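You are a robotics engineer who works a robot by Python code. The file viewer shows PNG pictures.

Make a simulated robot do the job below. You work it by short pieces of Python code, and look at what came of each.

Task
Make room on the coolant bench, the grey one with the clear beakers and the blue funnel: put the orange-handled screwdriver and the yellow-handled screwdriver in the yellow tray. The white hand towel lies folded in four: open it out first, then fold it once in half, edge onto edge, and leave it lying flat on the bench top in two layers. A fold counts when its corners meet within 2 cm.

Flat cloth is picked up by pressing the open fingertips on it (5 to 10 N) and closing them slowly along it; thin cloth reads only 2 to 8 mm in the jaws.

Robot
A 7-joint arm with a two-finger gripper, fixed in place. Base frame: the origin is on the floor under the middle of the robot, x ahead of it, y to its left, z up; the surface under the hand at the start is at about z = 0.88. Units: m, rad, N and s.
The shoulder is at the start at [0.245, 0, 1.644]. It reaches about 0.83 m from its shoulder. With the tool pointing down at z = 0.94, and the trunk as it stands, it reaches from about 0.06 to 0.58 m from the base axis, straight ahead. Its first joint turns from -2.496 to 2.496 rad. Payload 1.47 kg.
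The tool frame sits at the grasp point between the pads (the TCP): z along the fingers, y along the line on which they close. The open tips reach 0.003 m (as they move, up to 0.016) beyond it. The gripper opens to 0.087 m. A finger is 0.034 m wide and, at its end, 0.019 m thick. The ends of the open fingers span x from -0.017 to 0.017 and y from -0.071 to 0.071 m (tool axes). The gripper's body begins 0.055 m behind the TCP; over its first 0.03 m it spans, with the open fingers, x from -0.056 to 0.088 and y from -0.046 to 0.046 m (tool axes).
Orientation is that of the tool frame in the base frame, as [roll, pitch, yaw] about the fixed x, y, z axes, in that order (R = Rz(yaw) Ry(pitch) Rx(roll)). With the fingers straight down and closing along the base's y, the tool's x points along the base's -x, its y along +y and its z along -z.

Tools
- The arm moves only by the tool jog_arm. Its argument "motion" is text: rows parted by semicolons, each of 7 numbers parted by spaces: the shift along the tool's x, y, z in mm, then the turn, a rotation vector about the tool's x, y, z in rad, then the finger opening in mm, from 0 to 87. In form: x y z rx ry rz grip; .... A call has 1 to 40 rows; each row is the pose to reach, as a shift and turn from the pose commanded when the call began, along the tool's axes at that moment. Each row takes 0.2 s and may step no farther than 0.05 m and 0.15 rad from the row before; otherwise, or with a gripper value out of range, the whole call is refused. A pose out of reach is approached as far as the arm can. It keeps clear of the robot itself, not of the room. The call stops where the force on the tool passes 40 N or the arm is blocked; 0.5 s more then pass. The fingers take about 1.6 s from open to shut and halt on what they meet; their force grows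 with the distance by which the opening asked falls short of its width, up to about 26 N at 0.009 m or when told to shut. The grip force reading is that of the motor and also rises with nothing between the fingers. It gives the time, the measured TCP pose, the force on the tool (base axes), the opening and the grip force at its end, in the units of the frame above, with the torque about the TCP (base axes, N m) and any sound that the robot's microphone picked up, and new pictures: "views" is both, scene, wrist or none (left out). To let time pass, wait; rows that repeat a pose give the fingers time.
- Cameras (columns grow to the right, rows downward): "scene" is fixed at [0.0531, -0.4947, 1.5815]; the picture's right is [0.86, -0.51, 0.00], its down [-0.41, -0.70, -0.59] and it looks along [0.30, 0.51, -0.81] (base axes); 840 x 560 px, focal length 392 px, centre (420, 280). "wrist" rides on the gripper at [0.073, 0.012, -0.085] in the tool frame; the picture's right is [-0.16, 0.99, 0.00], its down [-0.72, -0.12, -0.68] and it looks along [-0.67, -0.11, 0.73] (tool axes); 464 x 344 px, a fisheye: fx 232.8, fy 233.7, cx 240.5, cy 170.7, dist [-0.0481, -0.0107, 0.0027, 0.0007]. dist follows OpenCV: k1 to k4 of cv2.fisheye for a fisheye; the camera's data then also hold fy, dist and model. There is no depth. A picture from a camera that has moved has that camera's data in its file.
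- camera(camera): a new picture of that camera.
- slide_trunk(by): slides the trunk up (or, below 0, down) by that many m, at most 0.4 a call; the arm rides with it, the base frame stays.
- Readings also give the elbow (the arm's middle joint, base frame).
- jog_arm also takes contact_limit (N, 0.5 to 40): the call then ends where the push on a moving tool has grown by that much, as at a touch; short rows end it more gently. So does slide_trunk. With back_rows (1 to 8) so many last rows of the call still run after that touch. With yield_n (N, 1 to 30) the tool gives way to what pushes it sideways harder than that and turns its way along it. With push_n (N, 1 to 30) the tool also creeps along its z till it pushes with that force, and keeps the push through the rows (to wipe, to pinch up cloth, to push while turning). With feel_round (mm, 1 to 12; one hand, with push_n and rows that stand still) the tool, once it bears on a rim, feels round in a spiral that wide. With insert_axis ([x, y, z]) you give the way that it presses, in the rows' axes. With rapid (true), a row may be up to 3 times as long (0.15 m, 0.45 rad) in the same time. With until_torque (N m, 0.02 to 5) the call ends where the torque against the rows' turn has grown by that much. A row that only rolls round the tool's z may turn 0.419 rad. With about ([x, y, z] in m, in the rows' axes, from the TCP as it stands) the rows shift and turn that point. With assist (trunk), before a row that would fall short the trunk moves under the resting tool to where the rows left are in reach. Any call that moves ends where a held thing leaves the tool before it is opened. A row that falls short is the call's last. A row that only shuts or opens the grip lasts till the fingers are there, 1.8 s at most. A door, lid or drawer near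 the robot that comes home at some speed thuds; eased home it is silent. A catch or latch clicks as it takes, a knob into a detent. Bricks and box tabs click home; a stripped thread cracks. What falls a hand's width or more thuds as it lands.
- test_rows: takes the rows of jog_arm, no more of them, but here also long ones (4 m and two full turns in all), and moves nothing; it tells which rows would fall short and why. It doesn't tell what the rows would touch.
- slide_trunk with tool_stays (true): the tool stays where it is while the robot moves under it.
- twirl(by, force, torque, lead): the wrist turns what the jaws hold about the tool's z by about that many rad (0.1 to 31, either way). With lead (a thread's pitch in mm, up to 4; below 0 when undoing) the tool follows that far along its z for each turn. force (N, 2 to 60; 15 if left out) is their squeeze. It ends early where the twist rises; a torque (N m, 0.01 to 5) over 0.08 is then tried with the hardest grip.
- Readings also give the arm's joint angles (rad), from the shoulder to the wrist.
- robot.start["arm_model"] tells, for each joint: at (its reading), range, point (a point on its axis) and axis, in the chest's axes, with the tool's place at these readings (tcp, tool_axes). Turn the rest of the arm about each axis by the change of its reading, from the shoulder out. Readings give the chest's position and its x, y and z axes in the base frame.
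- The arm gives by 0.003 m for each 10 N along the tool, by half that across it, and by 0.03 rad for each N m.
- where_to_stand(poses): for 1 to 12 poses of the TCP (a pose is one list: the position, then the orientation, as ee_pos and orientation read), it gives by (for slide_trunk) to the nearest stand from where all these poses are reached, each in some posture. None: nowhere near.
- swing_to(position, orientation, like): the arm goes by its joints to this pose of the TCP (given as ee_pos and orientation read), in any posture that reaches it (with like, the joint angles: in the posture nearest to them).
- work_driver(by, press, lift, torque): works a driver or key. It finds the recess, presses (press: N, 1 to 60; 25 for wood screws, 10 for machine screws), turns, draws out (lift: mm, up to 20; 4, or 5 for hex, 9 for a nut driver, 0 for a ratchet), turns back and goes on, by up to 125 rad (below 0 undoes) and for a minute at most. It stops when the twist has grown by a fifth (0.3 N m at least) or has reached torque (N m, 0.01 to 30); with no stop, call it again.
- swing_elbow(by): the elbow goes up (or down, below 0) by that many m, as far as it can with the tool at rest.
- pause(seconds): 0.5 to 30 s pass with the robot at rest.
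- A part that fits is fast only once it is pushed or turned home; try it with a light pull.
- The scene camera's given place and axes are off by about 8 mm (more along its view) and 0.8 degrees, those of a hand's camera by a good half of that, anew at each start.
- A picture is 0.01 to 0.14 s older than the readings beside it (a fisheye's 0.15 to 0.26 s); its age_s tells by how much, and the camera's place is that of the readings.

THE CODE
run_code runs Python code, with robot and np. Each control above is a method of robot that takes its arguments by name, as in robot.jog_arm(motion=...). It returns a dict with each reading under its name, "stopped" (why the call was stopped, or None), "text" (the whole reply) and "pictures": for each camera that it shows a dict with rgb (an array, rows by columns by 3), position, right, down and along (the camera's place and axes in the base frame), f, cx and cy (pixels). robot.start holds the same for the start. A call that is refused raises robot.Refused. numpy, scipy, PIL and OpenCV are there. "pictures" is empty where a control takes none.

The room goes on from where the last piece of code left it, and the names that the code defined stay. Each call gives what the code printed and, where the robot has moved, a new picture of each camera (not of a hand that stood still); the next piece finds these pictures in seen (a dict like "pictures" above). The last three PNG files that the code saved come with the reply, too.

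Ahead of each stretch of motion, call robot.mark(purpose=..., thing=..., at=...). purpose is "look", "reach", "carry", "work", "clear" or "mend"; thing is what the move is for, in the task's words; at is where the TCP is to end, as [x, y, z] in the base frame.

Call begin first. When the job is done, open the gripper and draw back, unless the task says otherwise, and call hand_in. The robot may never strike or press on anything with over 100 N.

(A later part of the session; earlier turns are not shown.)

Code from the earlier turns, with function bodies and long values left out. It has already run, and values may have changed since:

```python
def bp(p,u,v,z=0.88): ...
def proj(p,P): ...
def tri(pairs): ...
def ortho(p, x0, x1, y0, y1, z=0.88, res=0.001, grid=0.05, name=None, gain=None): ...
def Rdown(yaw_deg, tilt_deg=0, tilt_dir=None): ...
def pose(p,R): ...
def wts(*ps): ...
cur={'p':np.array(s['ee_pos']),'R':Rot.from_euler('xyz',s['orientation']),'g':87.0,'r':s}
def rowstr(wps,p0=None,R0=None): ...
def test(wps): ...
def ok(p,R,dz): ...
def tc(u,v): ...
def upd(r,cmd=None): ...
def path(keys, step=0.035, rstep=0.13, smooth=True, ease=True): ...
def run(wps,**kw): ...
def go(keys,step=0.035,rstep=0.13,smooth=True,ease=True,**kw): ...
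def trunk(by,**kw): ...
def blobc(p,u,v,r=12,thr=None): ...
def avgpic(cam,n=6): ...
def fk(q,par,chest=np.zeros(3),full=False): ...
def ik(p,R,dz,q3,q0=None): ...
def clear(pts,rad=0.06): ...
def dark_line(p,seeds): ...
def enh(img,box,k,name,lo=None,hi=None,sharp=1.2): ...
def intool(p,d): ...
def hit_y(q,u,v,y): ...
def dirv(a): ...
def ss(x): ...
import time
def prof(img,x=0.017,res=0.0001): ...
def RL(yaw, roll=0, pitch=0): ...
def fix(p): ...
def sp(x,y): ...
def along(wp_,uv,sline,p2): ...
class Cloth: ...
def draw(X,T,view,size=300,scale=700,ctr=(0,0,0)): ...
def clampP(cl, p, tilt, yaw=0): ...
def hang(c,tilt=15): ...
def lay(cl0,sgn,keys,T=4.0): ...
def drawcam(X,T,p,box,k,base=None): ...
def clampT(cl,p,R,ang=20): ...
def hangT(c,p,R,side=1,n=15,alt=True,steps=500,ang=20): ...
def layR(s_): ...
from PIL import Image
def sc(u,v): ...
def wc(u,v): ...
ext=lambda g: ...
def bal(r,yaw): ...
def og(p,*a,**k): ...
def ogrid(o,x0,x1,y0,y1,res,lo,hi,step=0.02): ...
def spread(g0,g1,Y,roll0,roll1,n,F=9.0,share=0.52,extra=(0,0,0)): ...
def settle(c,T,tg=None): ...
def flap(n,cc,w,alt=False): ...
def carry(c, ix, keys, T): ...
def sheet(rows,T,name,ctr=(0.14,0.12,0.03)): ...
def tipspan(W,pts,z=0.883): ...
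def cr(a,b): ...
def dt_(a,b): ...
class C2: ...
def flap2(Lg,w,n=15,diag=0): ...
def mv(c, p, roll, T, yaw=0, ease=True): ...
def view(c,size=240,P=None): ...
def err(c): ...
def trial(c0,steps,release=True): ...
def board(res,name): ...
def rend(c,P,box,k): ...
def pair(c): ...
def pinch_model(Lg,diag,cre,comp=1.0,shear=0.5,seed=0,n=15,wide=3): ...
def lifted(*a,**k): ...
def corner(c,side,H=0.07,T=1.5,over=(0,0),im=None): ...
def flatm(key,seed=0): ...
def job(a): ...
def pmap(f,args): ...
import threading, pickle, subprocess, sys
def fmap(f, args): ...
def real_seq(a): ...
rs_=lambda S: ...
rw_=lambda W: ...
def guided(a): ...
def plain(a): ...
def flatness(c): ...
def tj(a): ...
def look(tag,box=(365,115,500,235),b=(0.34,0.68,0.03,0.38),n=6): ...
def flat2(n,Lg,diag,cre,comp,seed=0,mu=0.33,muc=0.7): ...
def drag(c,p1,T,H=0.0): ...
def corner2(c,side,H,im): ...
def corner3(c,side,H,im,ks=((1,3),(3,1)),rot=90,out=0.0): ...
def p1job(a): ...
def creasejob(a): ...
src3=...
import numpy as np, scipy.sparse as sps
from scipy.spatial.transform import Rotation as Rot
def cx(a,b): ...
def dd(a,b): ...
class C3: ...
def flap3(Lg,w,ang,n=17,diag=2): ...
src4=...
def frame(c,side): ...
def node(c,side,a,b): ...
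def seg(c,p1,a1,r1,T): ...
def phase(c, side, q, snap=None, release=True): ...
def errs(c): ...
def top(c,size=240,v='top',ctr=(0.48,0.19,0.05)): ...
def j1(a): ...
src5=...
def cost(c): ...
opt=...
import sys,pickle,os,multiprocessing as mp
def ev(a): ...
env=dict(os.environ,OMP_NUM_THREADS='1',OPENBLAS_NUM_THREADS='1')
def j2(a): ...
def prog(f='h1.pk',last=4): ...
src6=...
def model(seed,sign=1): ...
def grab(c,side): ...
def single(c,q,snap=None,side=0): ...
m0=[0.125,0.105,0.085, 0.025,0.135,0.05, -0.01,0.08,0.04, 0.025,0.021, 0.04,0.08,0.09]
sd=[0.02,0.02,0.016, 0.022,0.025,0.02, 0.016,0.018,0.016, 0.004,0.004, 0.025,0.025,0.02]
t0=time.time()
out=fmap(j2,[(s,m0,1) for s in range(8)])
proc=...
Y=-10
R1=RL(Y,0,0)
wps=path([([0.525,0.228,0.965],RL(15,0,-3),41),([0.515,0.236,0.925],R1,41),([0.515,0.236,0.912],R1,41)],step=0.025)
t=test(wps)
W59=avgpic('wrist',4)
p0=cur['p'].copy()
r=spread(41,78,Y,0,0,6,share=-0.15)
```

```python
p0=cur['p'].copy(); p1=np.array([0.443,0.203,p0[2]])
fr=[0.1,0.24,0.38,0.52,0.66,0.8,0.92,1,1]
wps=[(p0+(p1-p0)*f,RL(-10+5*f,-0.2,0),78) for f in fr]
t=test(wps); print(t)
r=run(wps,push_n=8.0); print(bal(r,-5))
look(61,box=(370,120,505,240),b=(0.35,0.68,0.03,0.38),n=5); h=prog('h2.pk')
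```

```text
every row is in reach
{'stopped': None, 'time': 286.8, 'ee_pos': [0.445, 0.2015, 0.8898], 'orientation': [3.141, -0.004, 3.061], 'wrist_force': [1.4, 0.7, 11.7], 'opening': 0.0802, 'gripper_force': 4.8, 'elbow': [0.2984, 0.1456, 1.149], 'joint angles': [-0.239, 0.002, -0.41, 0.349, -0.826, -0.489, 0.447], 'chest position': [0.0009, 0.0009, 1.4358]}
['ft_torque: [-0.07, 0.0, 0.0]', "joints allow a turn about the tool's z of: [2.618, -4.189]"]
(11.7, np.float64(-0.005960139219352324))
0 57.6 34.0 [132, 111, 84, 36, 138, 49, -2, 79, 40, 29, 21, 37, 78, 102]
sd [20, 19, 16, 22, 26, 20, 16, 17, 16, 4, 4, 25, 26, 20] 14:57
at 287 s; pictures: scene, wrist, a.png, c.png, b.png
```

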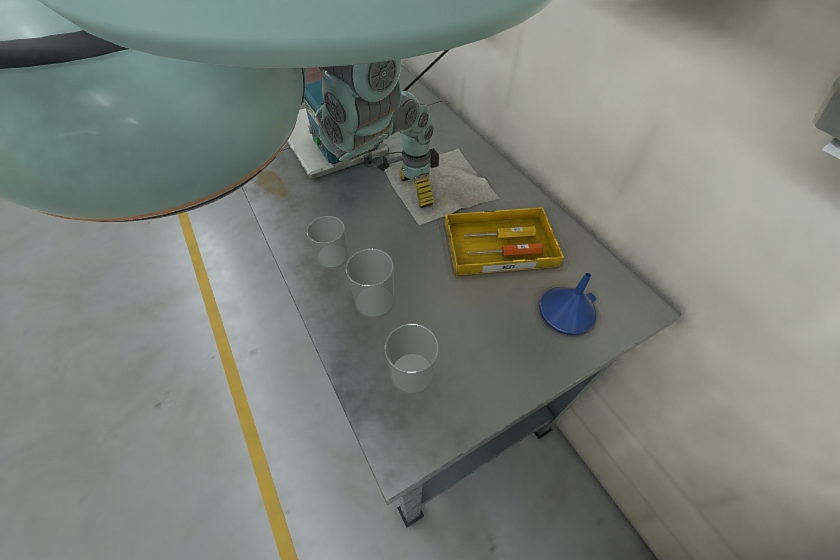

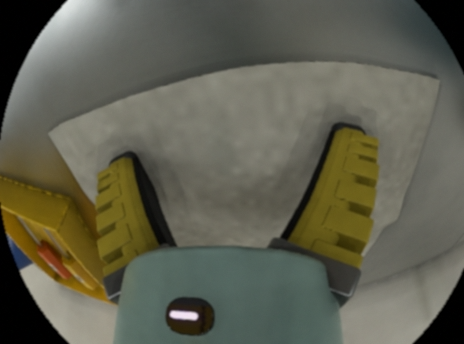

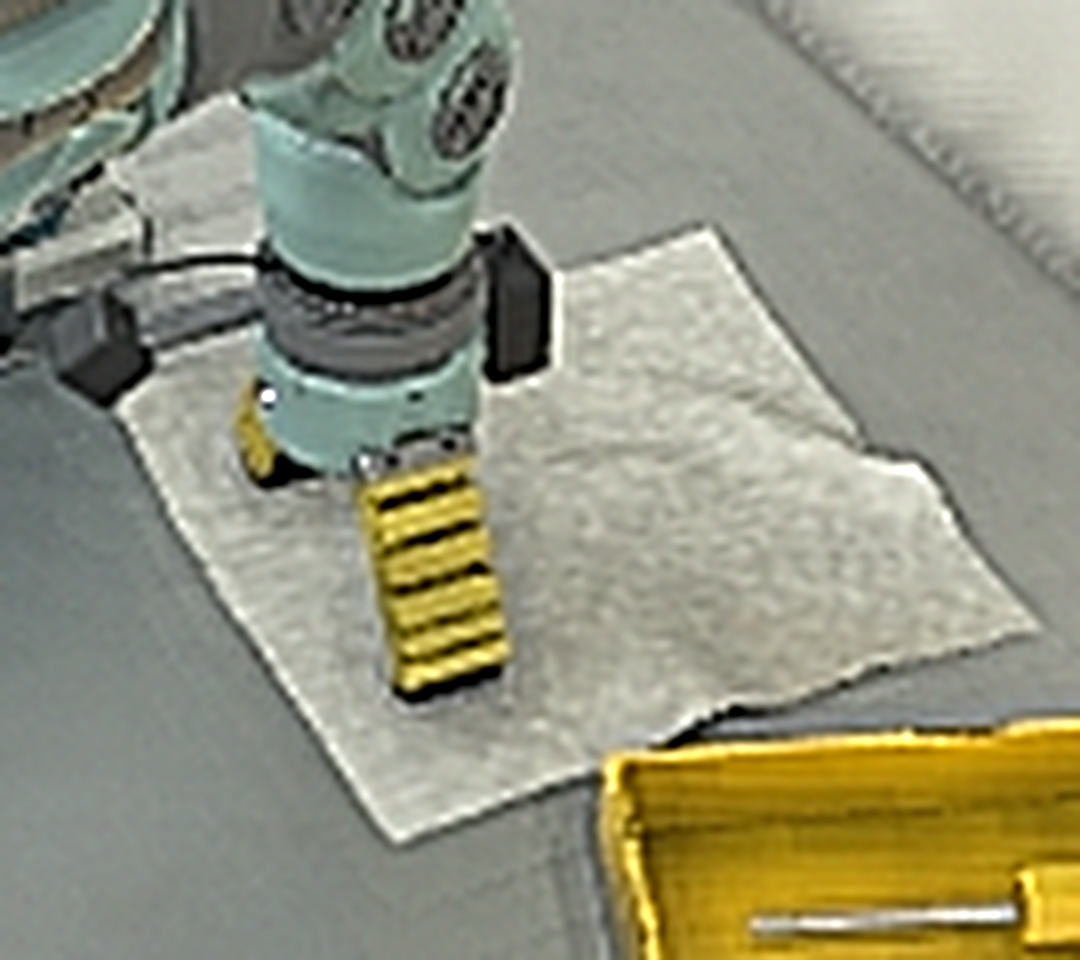

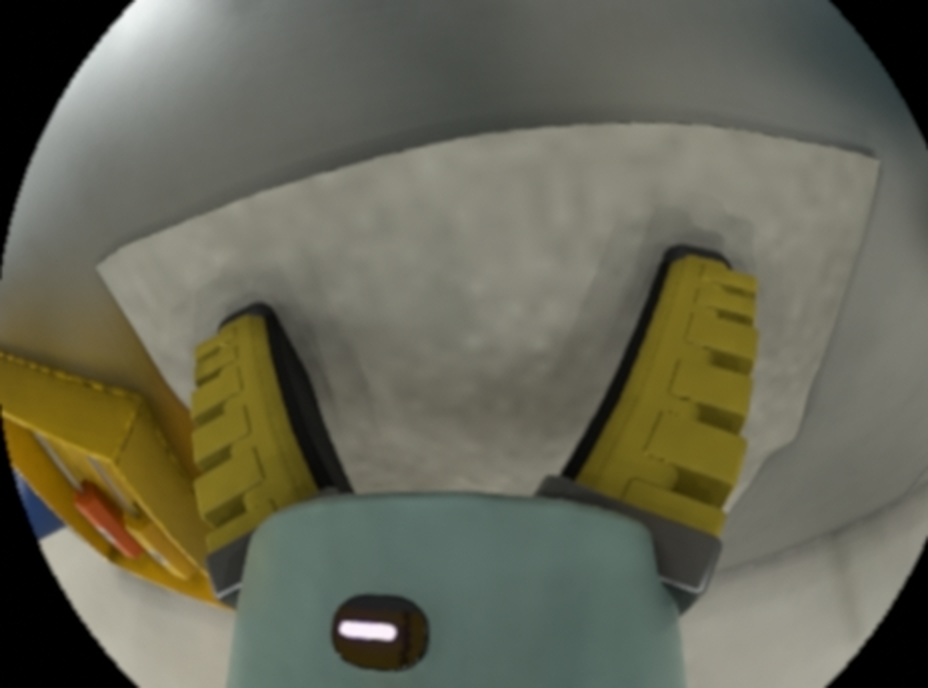

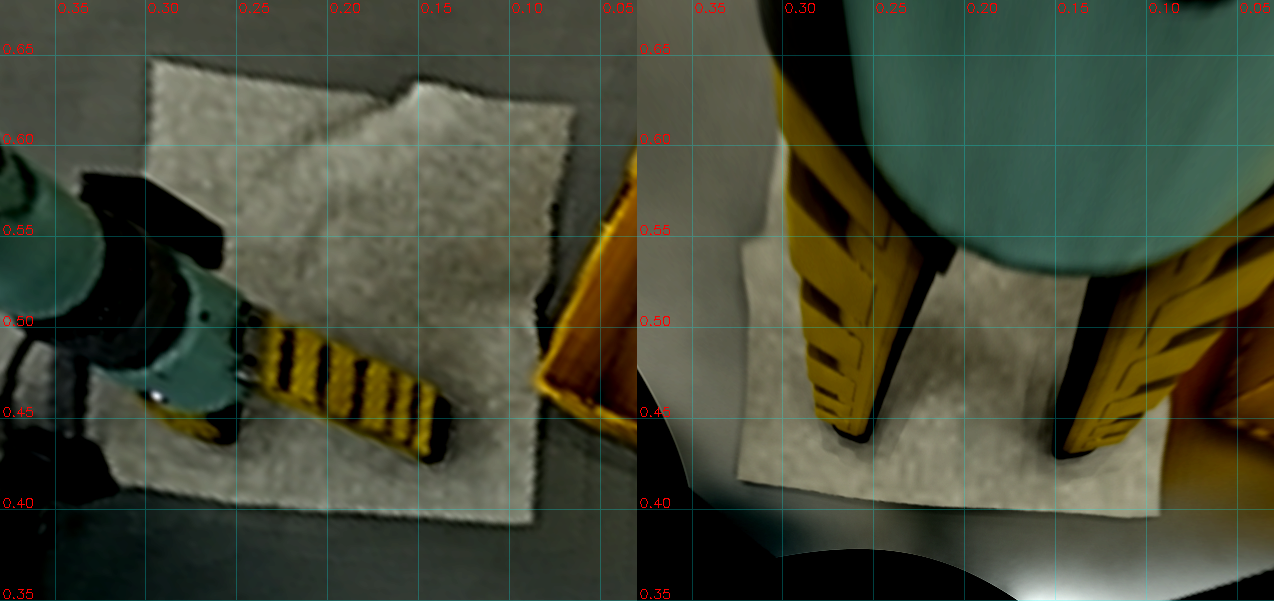

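```python
time.sleep(580); h=prog('h2.pk',8)
```

```text
3 44.6 26.5 [142, 92, 89, 25, 152, 28, -4, 80, 47, 30, 26, 34, 86, 105]
4 44.4 23.3 [143, 86, 82, 38, 154, 15, 2, 79, 54, 28, 29, 27, 85, 107]
5 41.5 27.4 [142, 83, 85, 40, 161, 13, -6, 89, 54, 26, 29, 37, 79, 92]
6 53.2 32.9 [134, 81, 85, 43, 171, 5, -7, 114, 51, 25, 28, 38, 68, 91]
7 43.8 32.4 [132, 86, 83, 43, 171, 21, -16, 116, 45, 24, 26, 60, 63, 94]
8 52.6 29.6 [135, 95, 78, 52, 167, 8, -4, 101, 55, 25, 24, 43, 61, 89]
9 34.2 14.3 [136, 106, 75, 56, 169, 5, 2, 93, 65, 27, 24, 32, 66, 86]
10 50.3 35.6 [138, 104, 71, 62, 152, 4, 1, 104, 60, 27, 23, 34, 66, 83]
sd [17, 17, 14, 22, 22, 22, 13, 20, 14, 4, 4, 24, 26, 20] 15:07
at 287 s; pictures: none, as the robot has not moved
```

```python
time.sleep(580); h=prog('h2.pk',8)
```

```text
13 32.0 16.8 [131, 103, 79, 65, 148, -15, 5, 115, 65, 25, 23, 41, 48, 97]
14 58.0 42.2 [146, 101, 85, 59, 136, -3, 7, 88, 68, 25, 26, 36, 74, 104]
15 41.4 24.3 [139, 103, 83, 52, 149, -9, 5, 97, 67, 25, 24, 47, 65, 101]
16 39.5 16.3 [141, 97, 85, 55, 151, -4, 14, 103, 72, 26, 25, 54, 79, 100]
17 42.7 19.9 [130, 103, 87, 56, 146, -3, 7, 97, 67, 25, 23, 59, 67, 110]
18 40.2 23.9 [143, 99, 94, 42, 138, 4, 14, 74, 71, 27, 25, 59, 86, 108]
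19 42.4 31.9 [142, 104, 91, 44, 144, 5, 14, 79, 69, 27, 25, 57, 76, 108]
20 37.7 17.3 [140, 99, 91, 41, 134, 6, 10, 84, 64, 26, 23, 58, 60, 116]
sd [17, 17, 12, 20, 23, 19, 11, 23, 12, 3, 4, 19, 27, 18] 15:16
at 287 s; pictures: none, as the robot has not moved
```

```python
open('stop','w').close(); proc.wait(); os.remove('stop'); h2=prog('h2.pk',1)
qm=np.mean([x[0] for x in h2[-8:]],0); print(np.round(qm,3))
def j3(a):
    seed,q=a; c=model(seed,1); im=[]; es=[]
    def sn(c): im.append(top(c,100)); es.append(np.round(errs(c)*1000).astype(int).tolist())
    single(c,q,sn); return es,im,cost(c),round(float(c.x[:,2].max()),3)
out=fmap(j3,[(s,qm) for s in range(24)])
for o in out: print(o[0][2][2:],o[0][3][2:],o[0][4],round(o[2]),o[3])
Image.fromarray(np.hstack([np.vstack([np.hstack(o[1]) for o in out[k:k+8]]) for k in (0,8,16)])).save('a.png')
```

```text
21 42.4 35.1 [135, 102, 90, 35, 137, 3, 1, 95, 61, 28, 23, 66, 62, 109]
sd [17, 16, 13, 20, 22, 19, 11, 23, 12, 3, 4, 20, 26, 18] 15:17
[0.14  0.101 0.088 0.048 0.142 0.    0.009 0.09  0.067 0.026 0.024 0.055
 0.071 0.107]
[79, -42] [13, -4] [4, 8, 12, -3] 21 0.014
[66, -33] [30, -13] [60, 64, 31, -13] 84 0.015
[79, -34] [2, -3] [-13, 7, 1, -3] 19 0.014
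[42, -32] [-5, 2] [-9, -1, -8, 2] 18 0.014
[78, -34] [3, 1] [5, -2, 2, 2] 9 0.01
[103, -21] [44, -11] [6, 16, 43, -11] 50 0.015
[51, -37] [-6, 5] [-5, -7, -12, 6] 22 0.016
[74, -41] [4, -1] [47, 47, 3, -1] 50 0.008
[62, -38] [4, -1] [1, 1, 4, -1] 6 0.009
[73, -40] [16, -1] [-1, 2, 16, -2] 17 0.014
[55, -40] [1, -1] [-8, 2, -1, -1] 12 0.021
[48, -37] [13, -11] [-20, 18, 13, -14] 42 0.014
[66, -37] [15, -3] [-5, 6, 13, -4] 21 0.014
[32, -33] [-25, 7] [-14, -6, -27, 7] 37 0.016
[34, -35] [-28, 13] [-6, -12, -30, 13] 40 0.014
[67, -40] [11, -3] [-9, 5, 8, -4] 21 0.023
[66, -43] [-8, 6] [41, 33, -11, 8] 52 0.025
[97, -17] [53, 2] [-3, 11, 51, 1] 49 0.017
[54, -37] [11, -9] [-15, 11, 11, -9] 32 0.021
[61, -40] [-5, 2] [39, 42, -8, 3] 49 0.013
[92, -35] [14, -5] [2, 4, 12, -4] 18 0.013
[54, -31] [14, -3] [58, 63, 13, -4] 67 0.013
[44, -38] [-10, 3] [35, 42, -13, 3] 52 0.014
[70, -41] [4, -2] [-1, 2, 4, -2] 9 0.008
at 287 s; pictures: a.png
```

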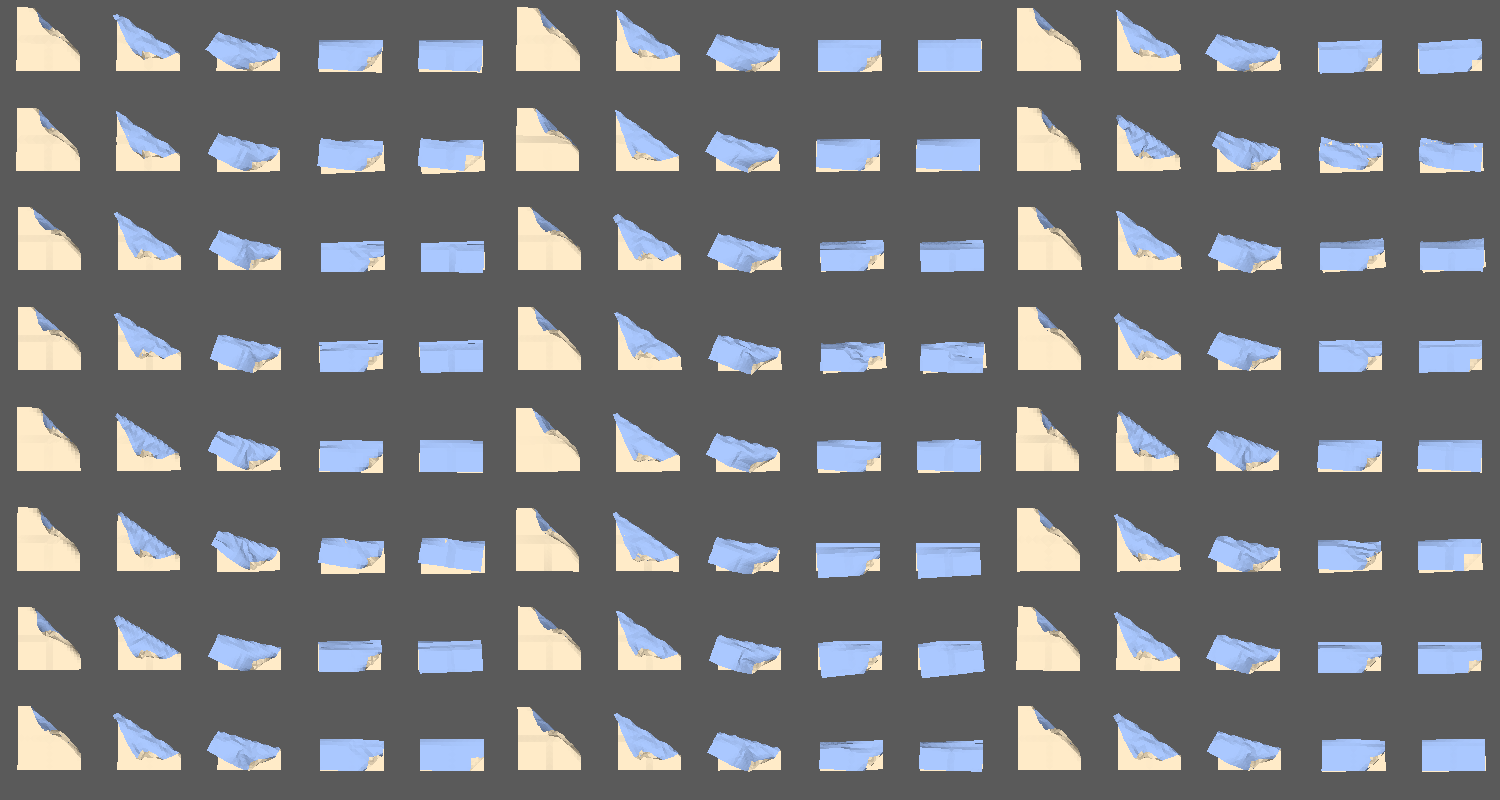

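```python
robot.mark(purpose='reach',thing='white hand towel',at=[0.598,0.098,0.897])
Y=39.6; R1=RL(Y,0,0); p0=cur['p'].copy()
wps=path([(p0+[0.003,0,0.025],RL(-4,0,0),78),([0.53,0.15,0.945],RL(20,0,0),55),([0.592,0.103,0.935],R1,38),([0.598,0.098,0.922],R1,38)],step=0.03)
t=test(wps); print(t)
r=run(wps)
look(62,box=(370,120,505,240),b=(0.35,0.68,0.03,0.38),n=6)
o=og(fix(W62),0.54,0.66,0.03,0.16,z=0.883,res=0.0002); m=np.median(o[300:,:300]); Image.fromarray(ogrid(o,0.54,0.66,0.03,0.16,0.0002,m-70,m+30,0.01)).save('c.png')
```

```text
every row is in reach
{'stopped': None, 'time': 289.1, 'ee_pos': [0.5952, 0.0971, 0.9161], 'orientation': [3.14, -0.01, -2.448], 'wrist_force': [0.1, -0.3, -0.3], 'opening': 0.0396, 'gripper_force': 4.2, 'elbow': [0.4407, 0.0727, 1.1593], 'joint angles': [0.012, 0.15, -0.206, 0.281, -0.375, -0.539, -0.529], 'chest position': [-0.0003, 0.0011, 1.4357]}
['ft_torque: [0.01, 0.01, -0.01]', "joints allow a turn about the tool's z of: [3.491, -2.618]"]
at 289 s; pictures: scene, wrist, a.png, b.png, c.png
```

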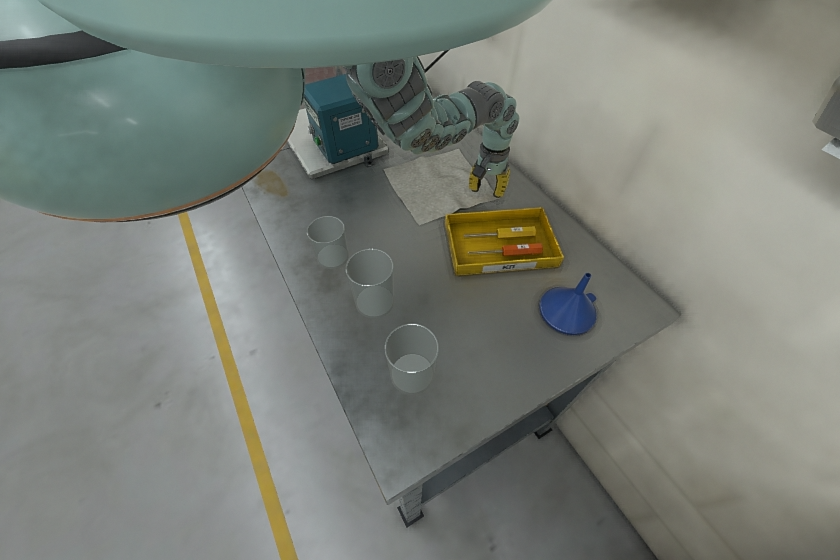

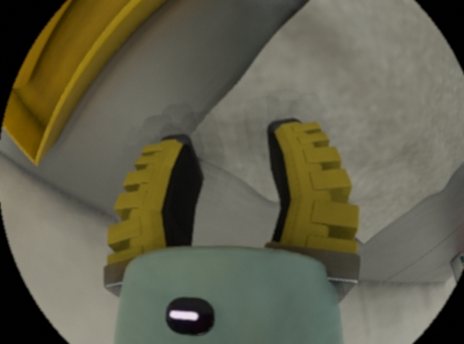

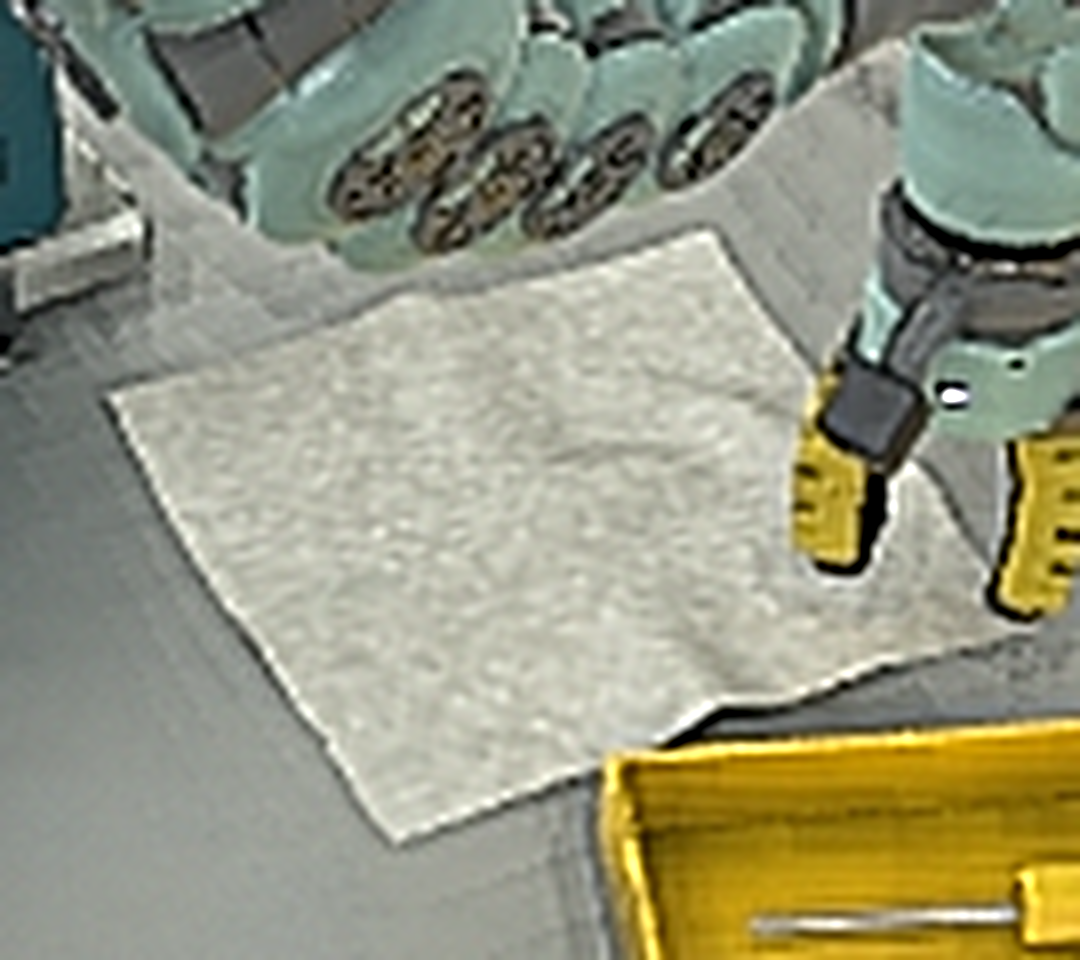

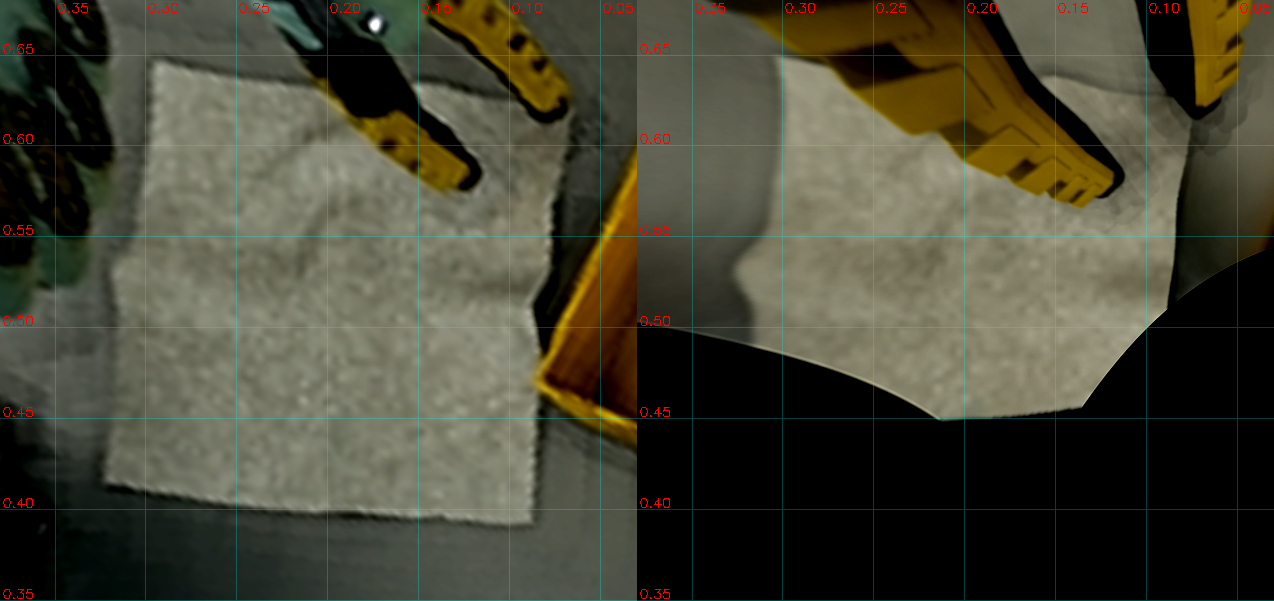

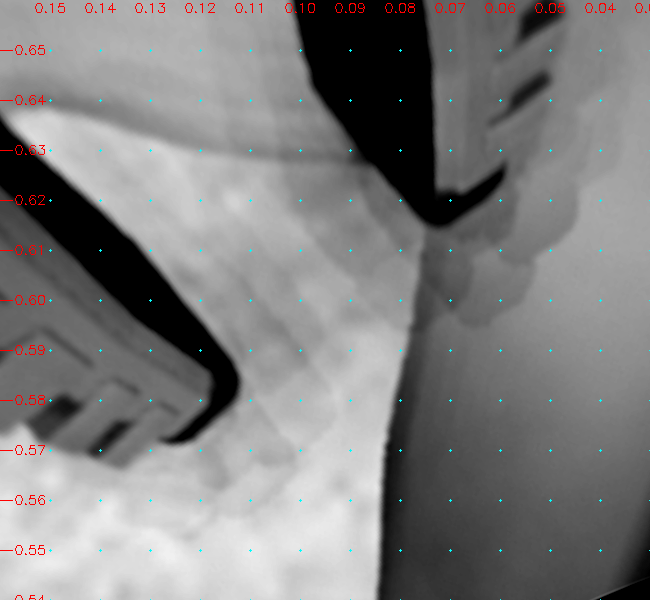

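```python
robot.mark(purpose='reach',thing='white hand towel',at=[0.6025,0.1015,0.897])
r=run([(np.array([0.6025,0.1015,0.906]),R1,38),(np.array([0.6025,0.1015,0.886]),R1,38)],contact_limit=4.0)
p0=cur['p'].copy()
r=run([(p0,R1,38)]*3,push_n=9.0); print(bal(r,Y))
W63=avgpic('wrist',6); enh(W63['rgb'],(110,40,350,240),5,'c.png')
o=og(fix(W63),0.54,0.66,0.03,0.16,z=0.883,res=0.0002); m=np.median(o[400:,:200]); Image.fromarray(ogrid(o,0.54,0.66,0.03,0.16,0.0002,m-70,m+30,0.01)).save('b.png')
```

```text
{'stopped': "stopped in row 2: the force on the tool changed by as much as was asked; the commanded pose now lies on the row's line, as far along as the tool got", 'time': 290.9, 'ee_pos': [0.6035, 0.102, 0.8975], 'orientation': [-3.138, 0.002, -2.452], 'wrist_force': [0.1, -0.4, 1.1], 'opening': 0.0396, 'gripper_force': 4.2, 'elbow': [0.4499, 0.0713, 1.1589], 'joint angles': [0.037, 0.176, -0.201, 0.222, -0.351, -0.485, -0.473], 'chest position': [-0.0003, 0.0011, 1.4356]}
['ft_torque: [0.0, 0.03, 0.0]', "joints allow a turn about the tool's z of: [3.491, -2.618]", "stopped in row 2: the force on the tool changed by as much as was asked; the commanded pose now lies on the row's line, as far along as the tool got"]
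{'stopped': None, 'time': 291.8, 'ee_pos': [0.6054, 0.1017, 0.8967], 'orientation': [-3.138, 0.003, -2.452], 'wrist_force': [-1.6, -0.5, 9.4], 'opening': 0.0401, 'gripper_force': 4.8, 'elbow': [0.4539, 0.0698, 1.16], 'joint angles': [0.04, 0.182, -0.201, 0.215, -0.346, -0.482, -0.469], 'chest position': [0.0, 0.0012, 1.4358]}
['mean force: [-1.55, -0.46, 7.57]', 'ft_torque: [0.0, 0.1, 0.01]', "joints allow a turn about the tool's z of: [3.316, -2.618]"]
(9.4, np.float64(0.0067811062739222315))
at 292 s; pictures: scene, wrist, c.png, b.png
```

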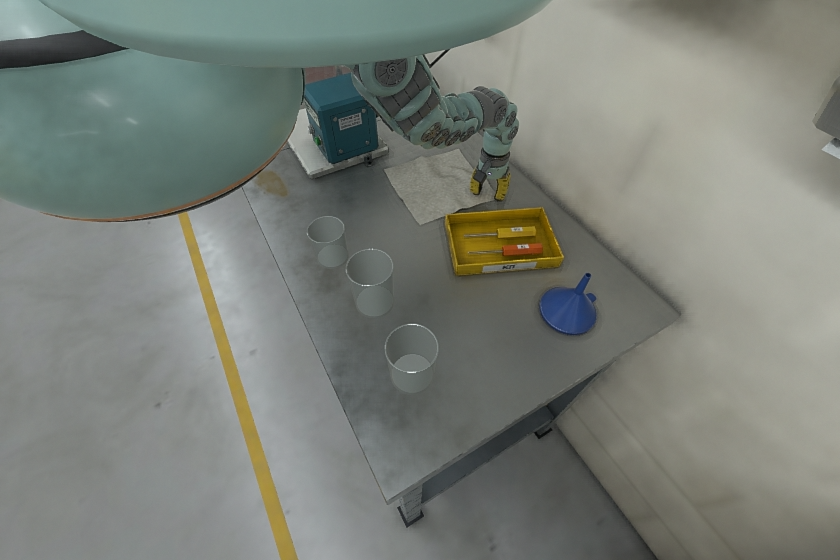

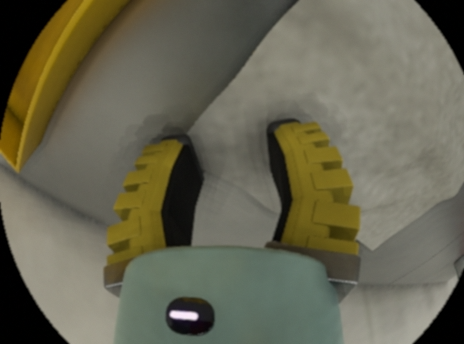

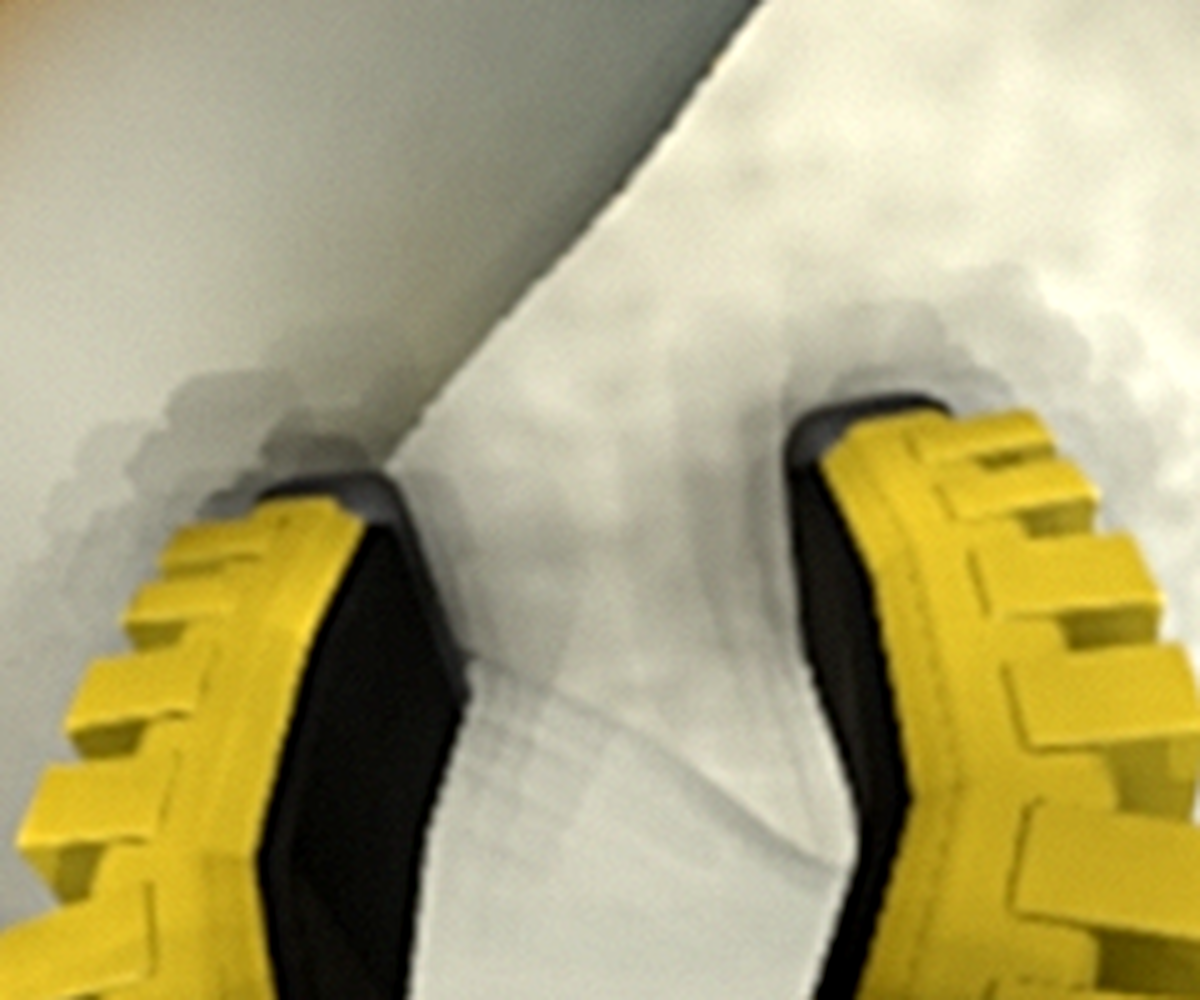

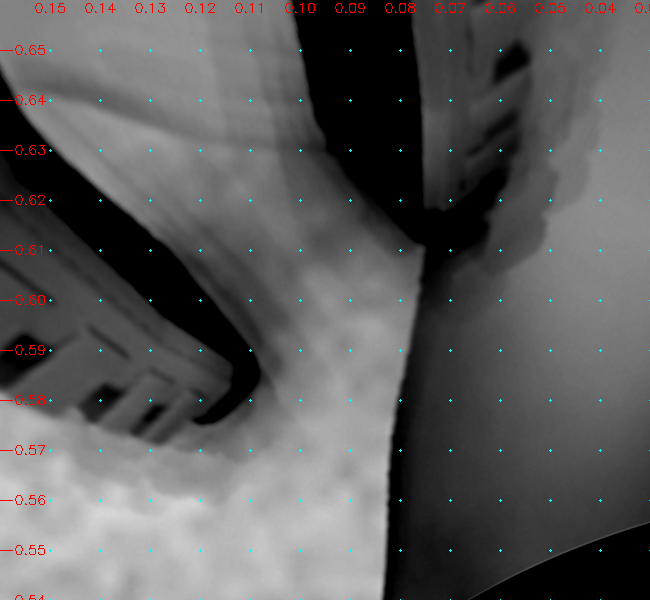

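```python
robot.mark(purpose='work',thing='white hand towel',at=[0.604,0.1017,0.898])
p0=cur['p'].copy()
gs=[29,20,10,0,0]; prev=[38]+gs[:-1]
wps=[(p0+[0,0,0.6*(ext(max(gl,15))-ext(38))],R1,g) for g,gl in zip(gs,prev)]
r=run(wps,push_n=8.0); print(bal(r,Y))
W64=avgpic('wrist',6); S64=avgpic('scene',6); enh(W64['rgb'],(110,40,350,240),5,'c.png'); enh(S64['rgb'],(375,120,520,240),8,'a.png');
```

```text
{'stopped': None, 'time': 298.8, 'ee_pos': [0.6064, 0.102, 0.8952], 'orientation': [3.139, 0.007, -2.453], 'wrist_force': [-1.5, 0.4, 7.6], 'opening': 0.0017, 'gripper_force': 6.4, 'elbow': [0.4549, 0.0667, 1.159], 'joint angles': [0.047, 0.183, -0.199, 0.209, -0.337, -0.475, -0.468], 'chest position': [-0.0001, 0.0012, 1.4357]}
['mean force: [-1.92, -0.3, 7.44]', 'ft_torque: [0.03, 0.09, -0.01]', "joints allow a turn about the tool's z of: [3.316, -2.443]"]
(7.6, np.float64(0.010589941626402073))
at 299 s; pictures: scene, wrist, c.png, a.png
```

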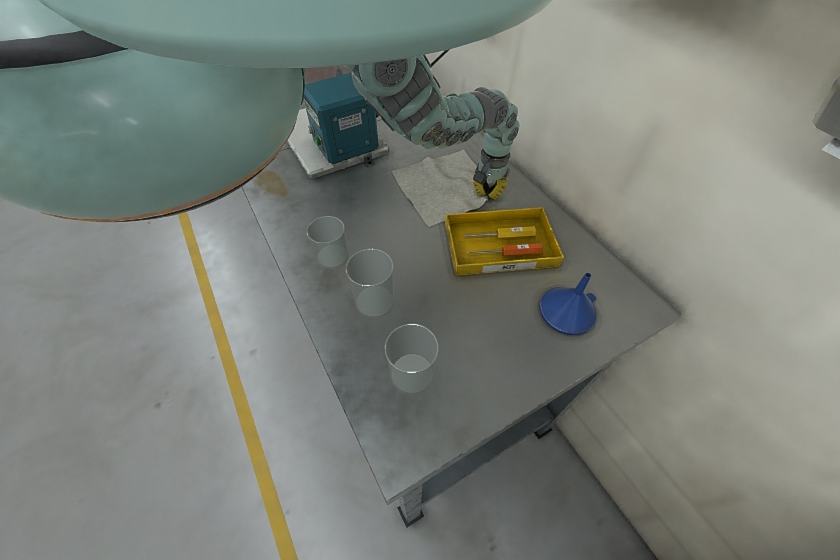

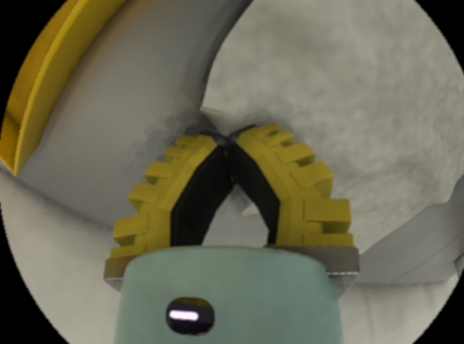

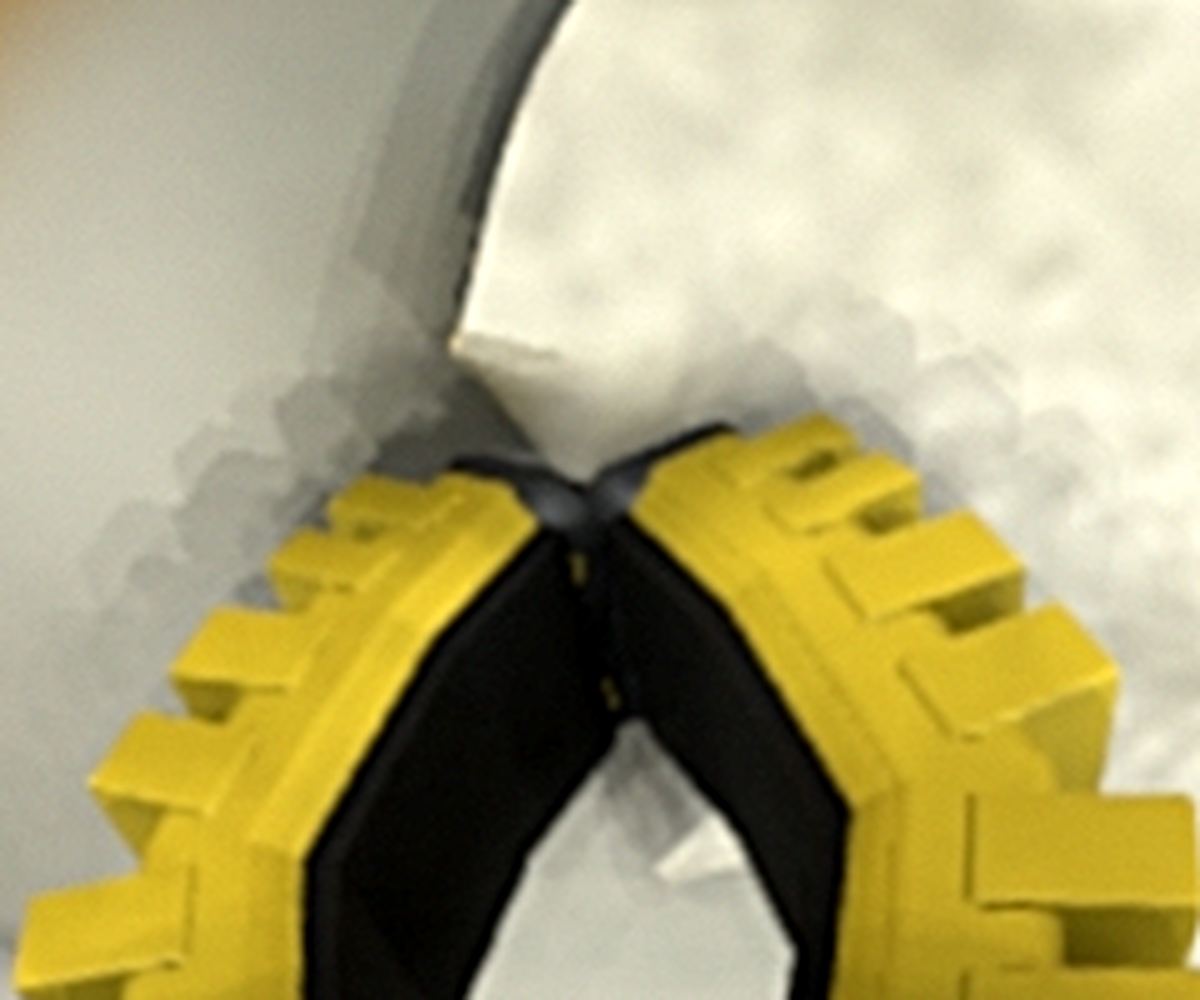

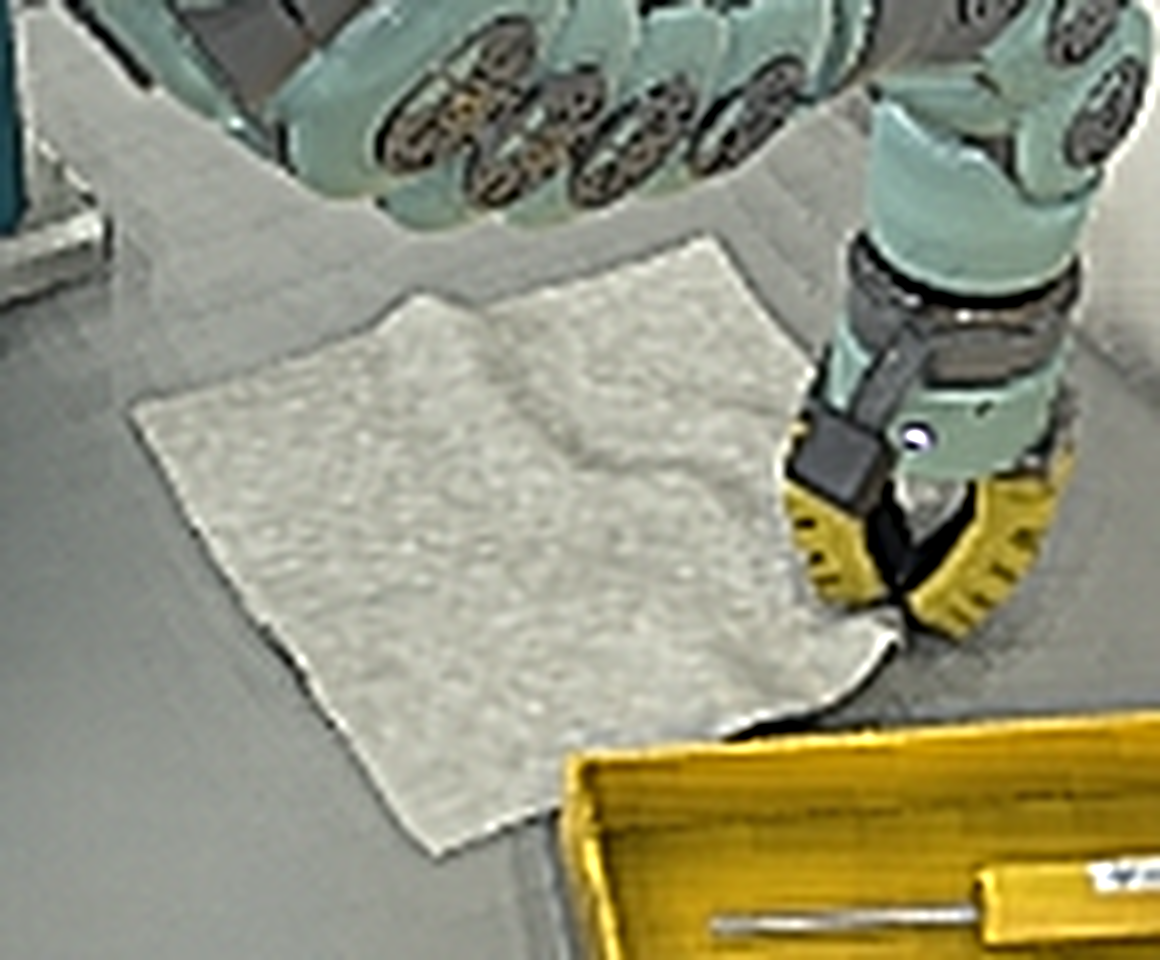

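```python
import inspect
look(65)
```

```text
at 299 s; pictures: a.png, c.png, b.png
```

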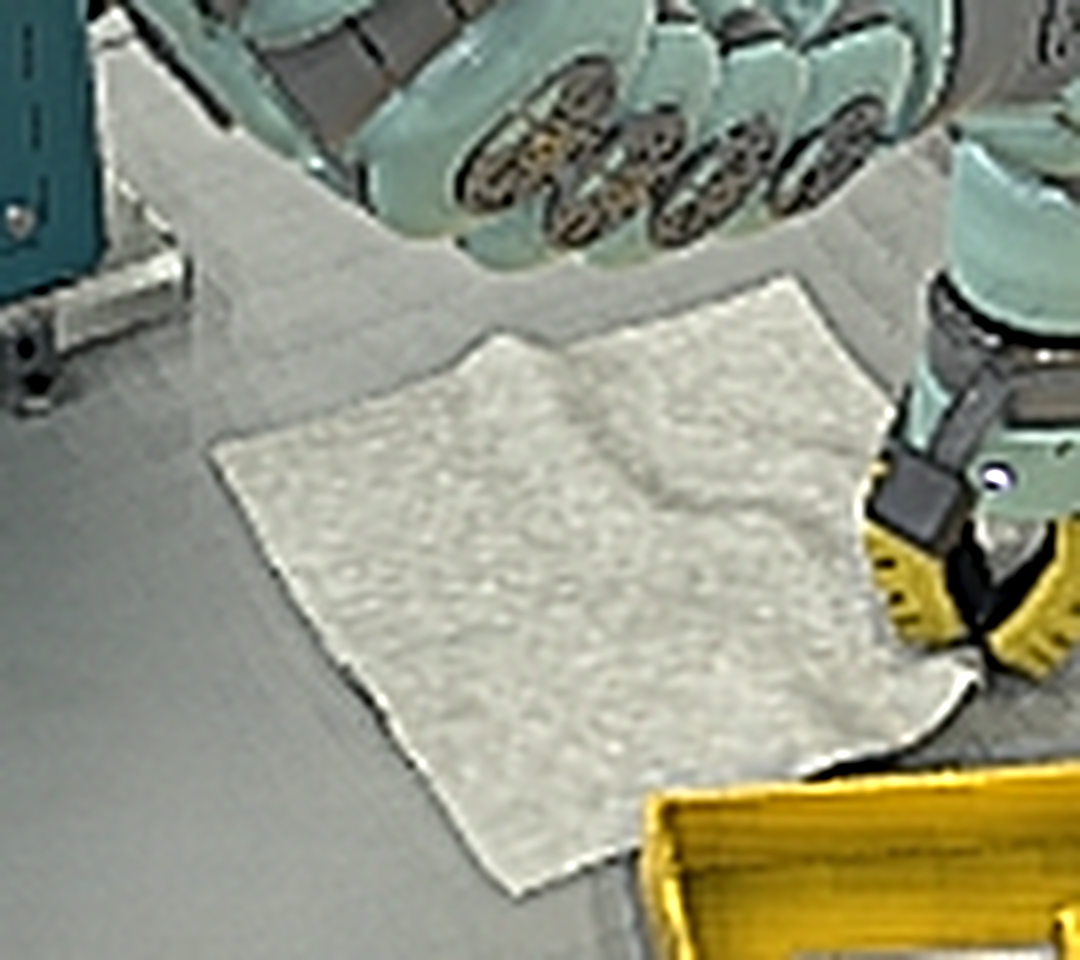

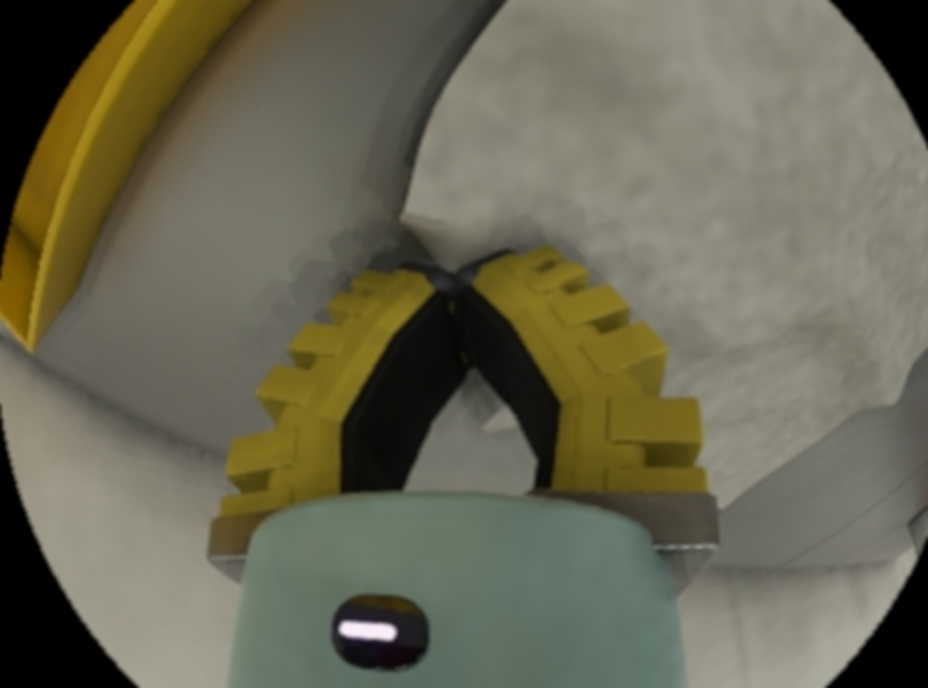

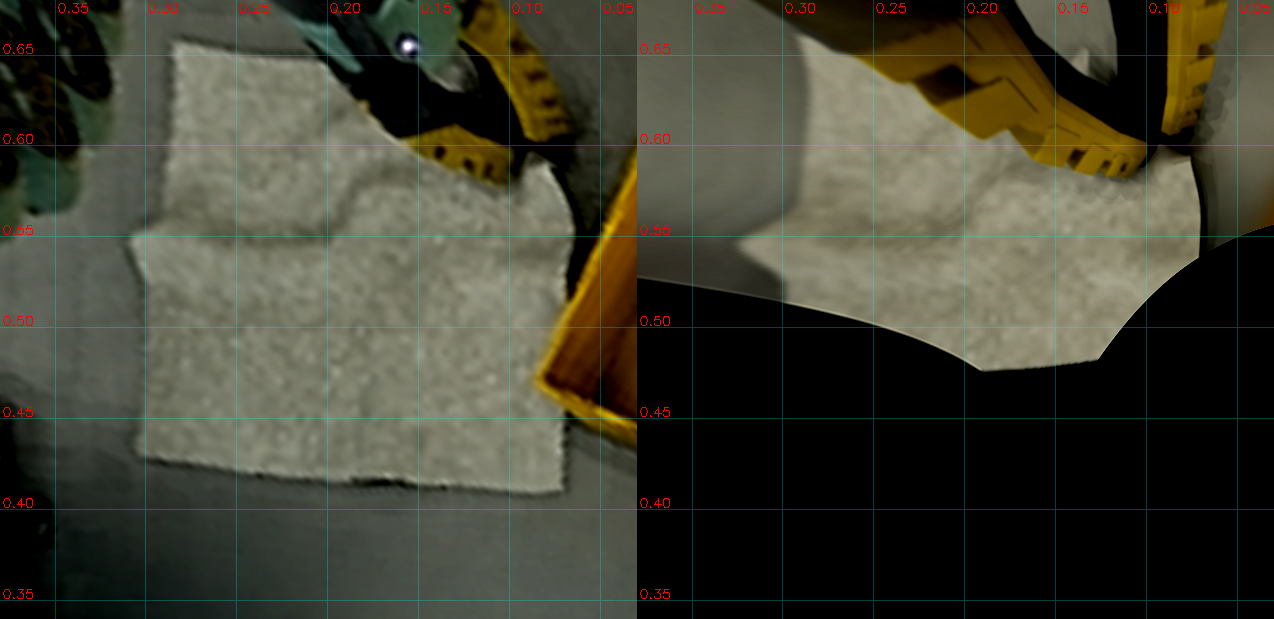

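```python
robot.mark(purpose="reach",thing="white hand towel",at=[0.6064,0.102,0.8965])
R1=RL(39.6,0,0); p0=cur['p'].copy()
r=run([(p0+[0,0,0.001],R1,5.5),(p0+[0,0,0.0012],R1,0),(p0+[0,0,0.0012],R1,0)])
print(r['text'])
look(66)
```

```text
{'stopped': None, 'time': 304.9, 'ee_pos': [0.6064, 0.1015, 0.8956], 'orientation': [3.141, -0.004, -2.447], 'wrist_force': [0.3, -0.8, 8.7], 'opening': 0.0074, 'gripper_force': 5.5, 'elbow': [0.4563, 0.0669, 1.1603], 'joint angles': [0.044, 0.187, -0.199, 0.204, -0.339, -0.476, -0.468], 'chest position': [0.0001, 0.0011, 1.4357]}
['ft_torque: [0.01, -0.02, -0.02]', "joints allow a turn about the tool's z of: [3.316, -2.443]"]
time: 304.9
ee_pos: [0.6064, 0.1015, 0.8956]
orientation: [3.141, -0.004, -2.447]
wrist_force: [0.3, -0.8, 8.7]
ft_torque: [0.01, -0.02, -0.02]
opening: 0.0074
gripper_force: 5.5
joint angles: [0.044, 0.187, -0.199, 0.204, -0.339, -0.476, -0.468]
elbow: [0.4563, 0.0669, 1.1603]
joints allow a turn about the tool's z of: [3.316, -2.443]
trunk travel left (down, up): [-0.81, 0.43]
chest position: [0.0001, 0.0011, 1.4357]
chest axes: [[1.0, 0.0, 0.0009], [0.0, 1.0, 0.0001], [-0.0009, -0.0001, 1.0]]
at 305 s; pictures: scene, wrist, a.png, c.png, b.png
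```

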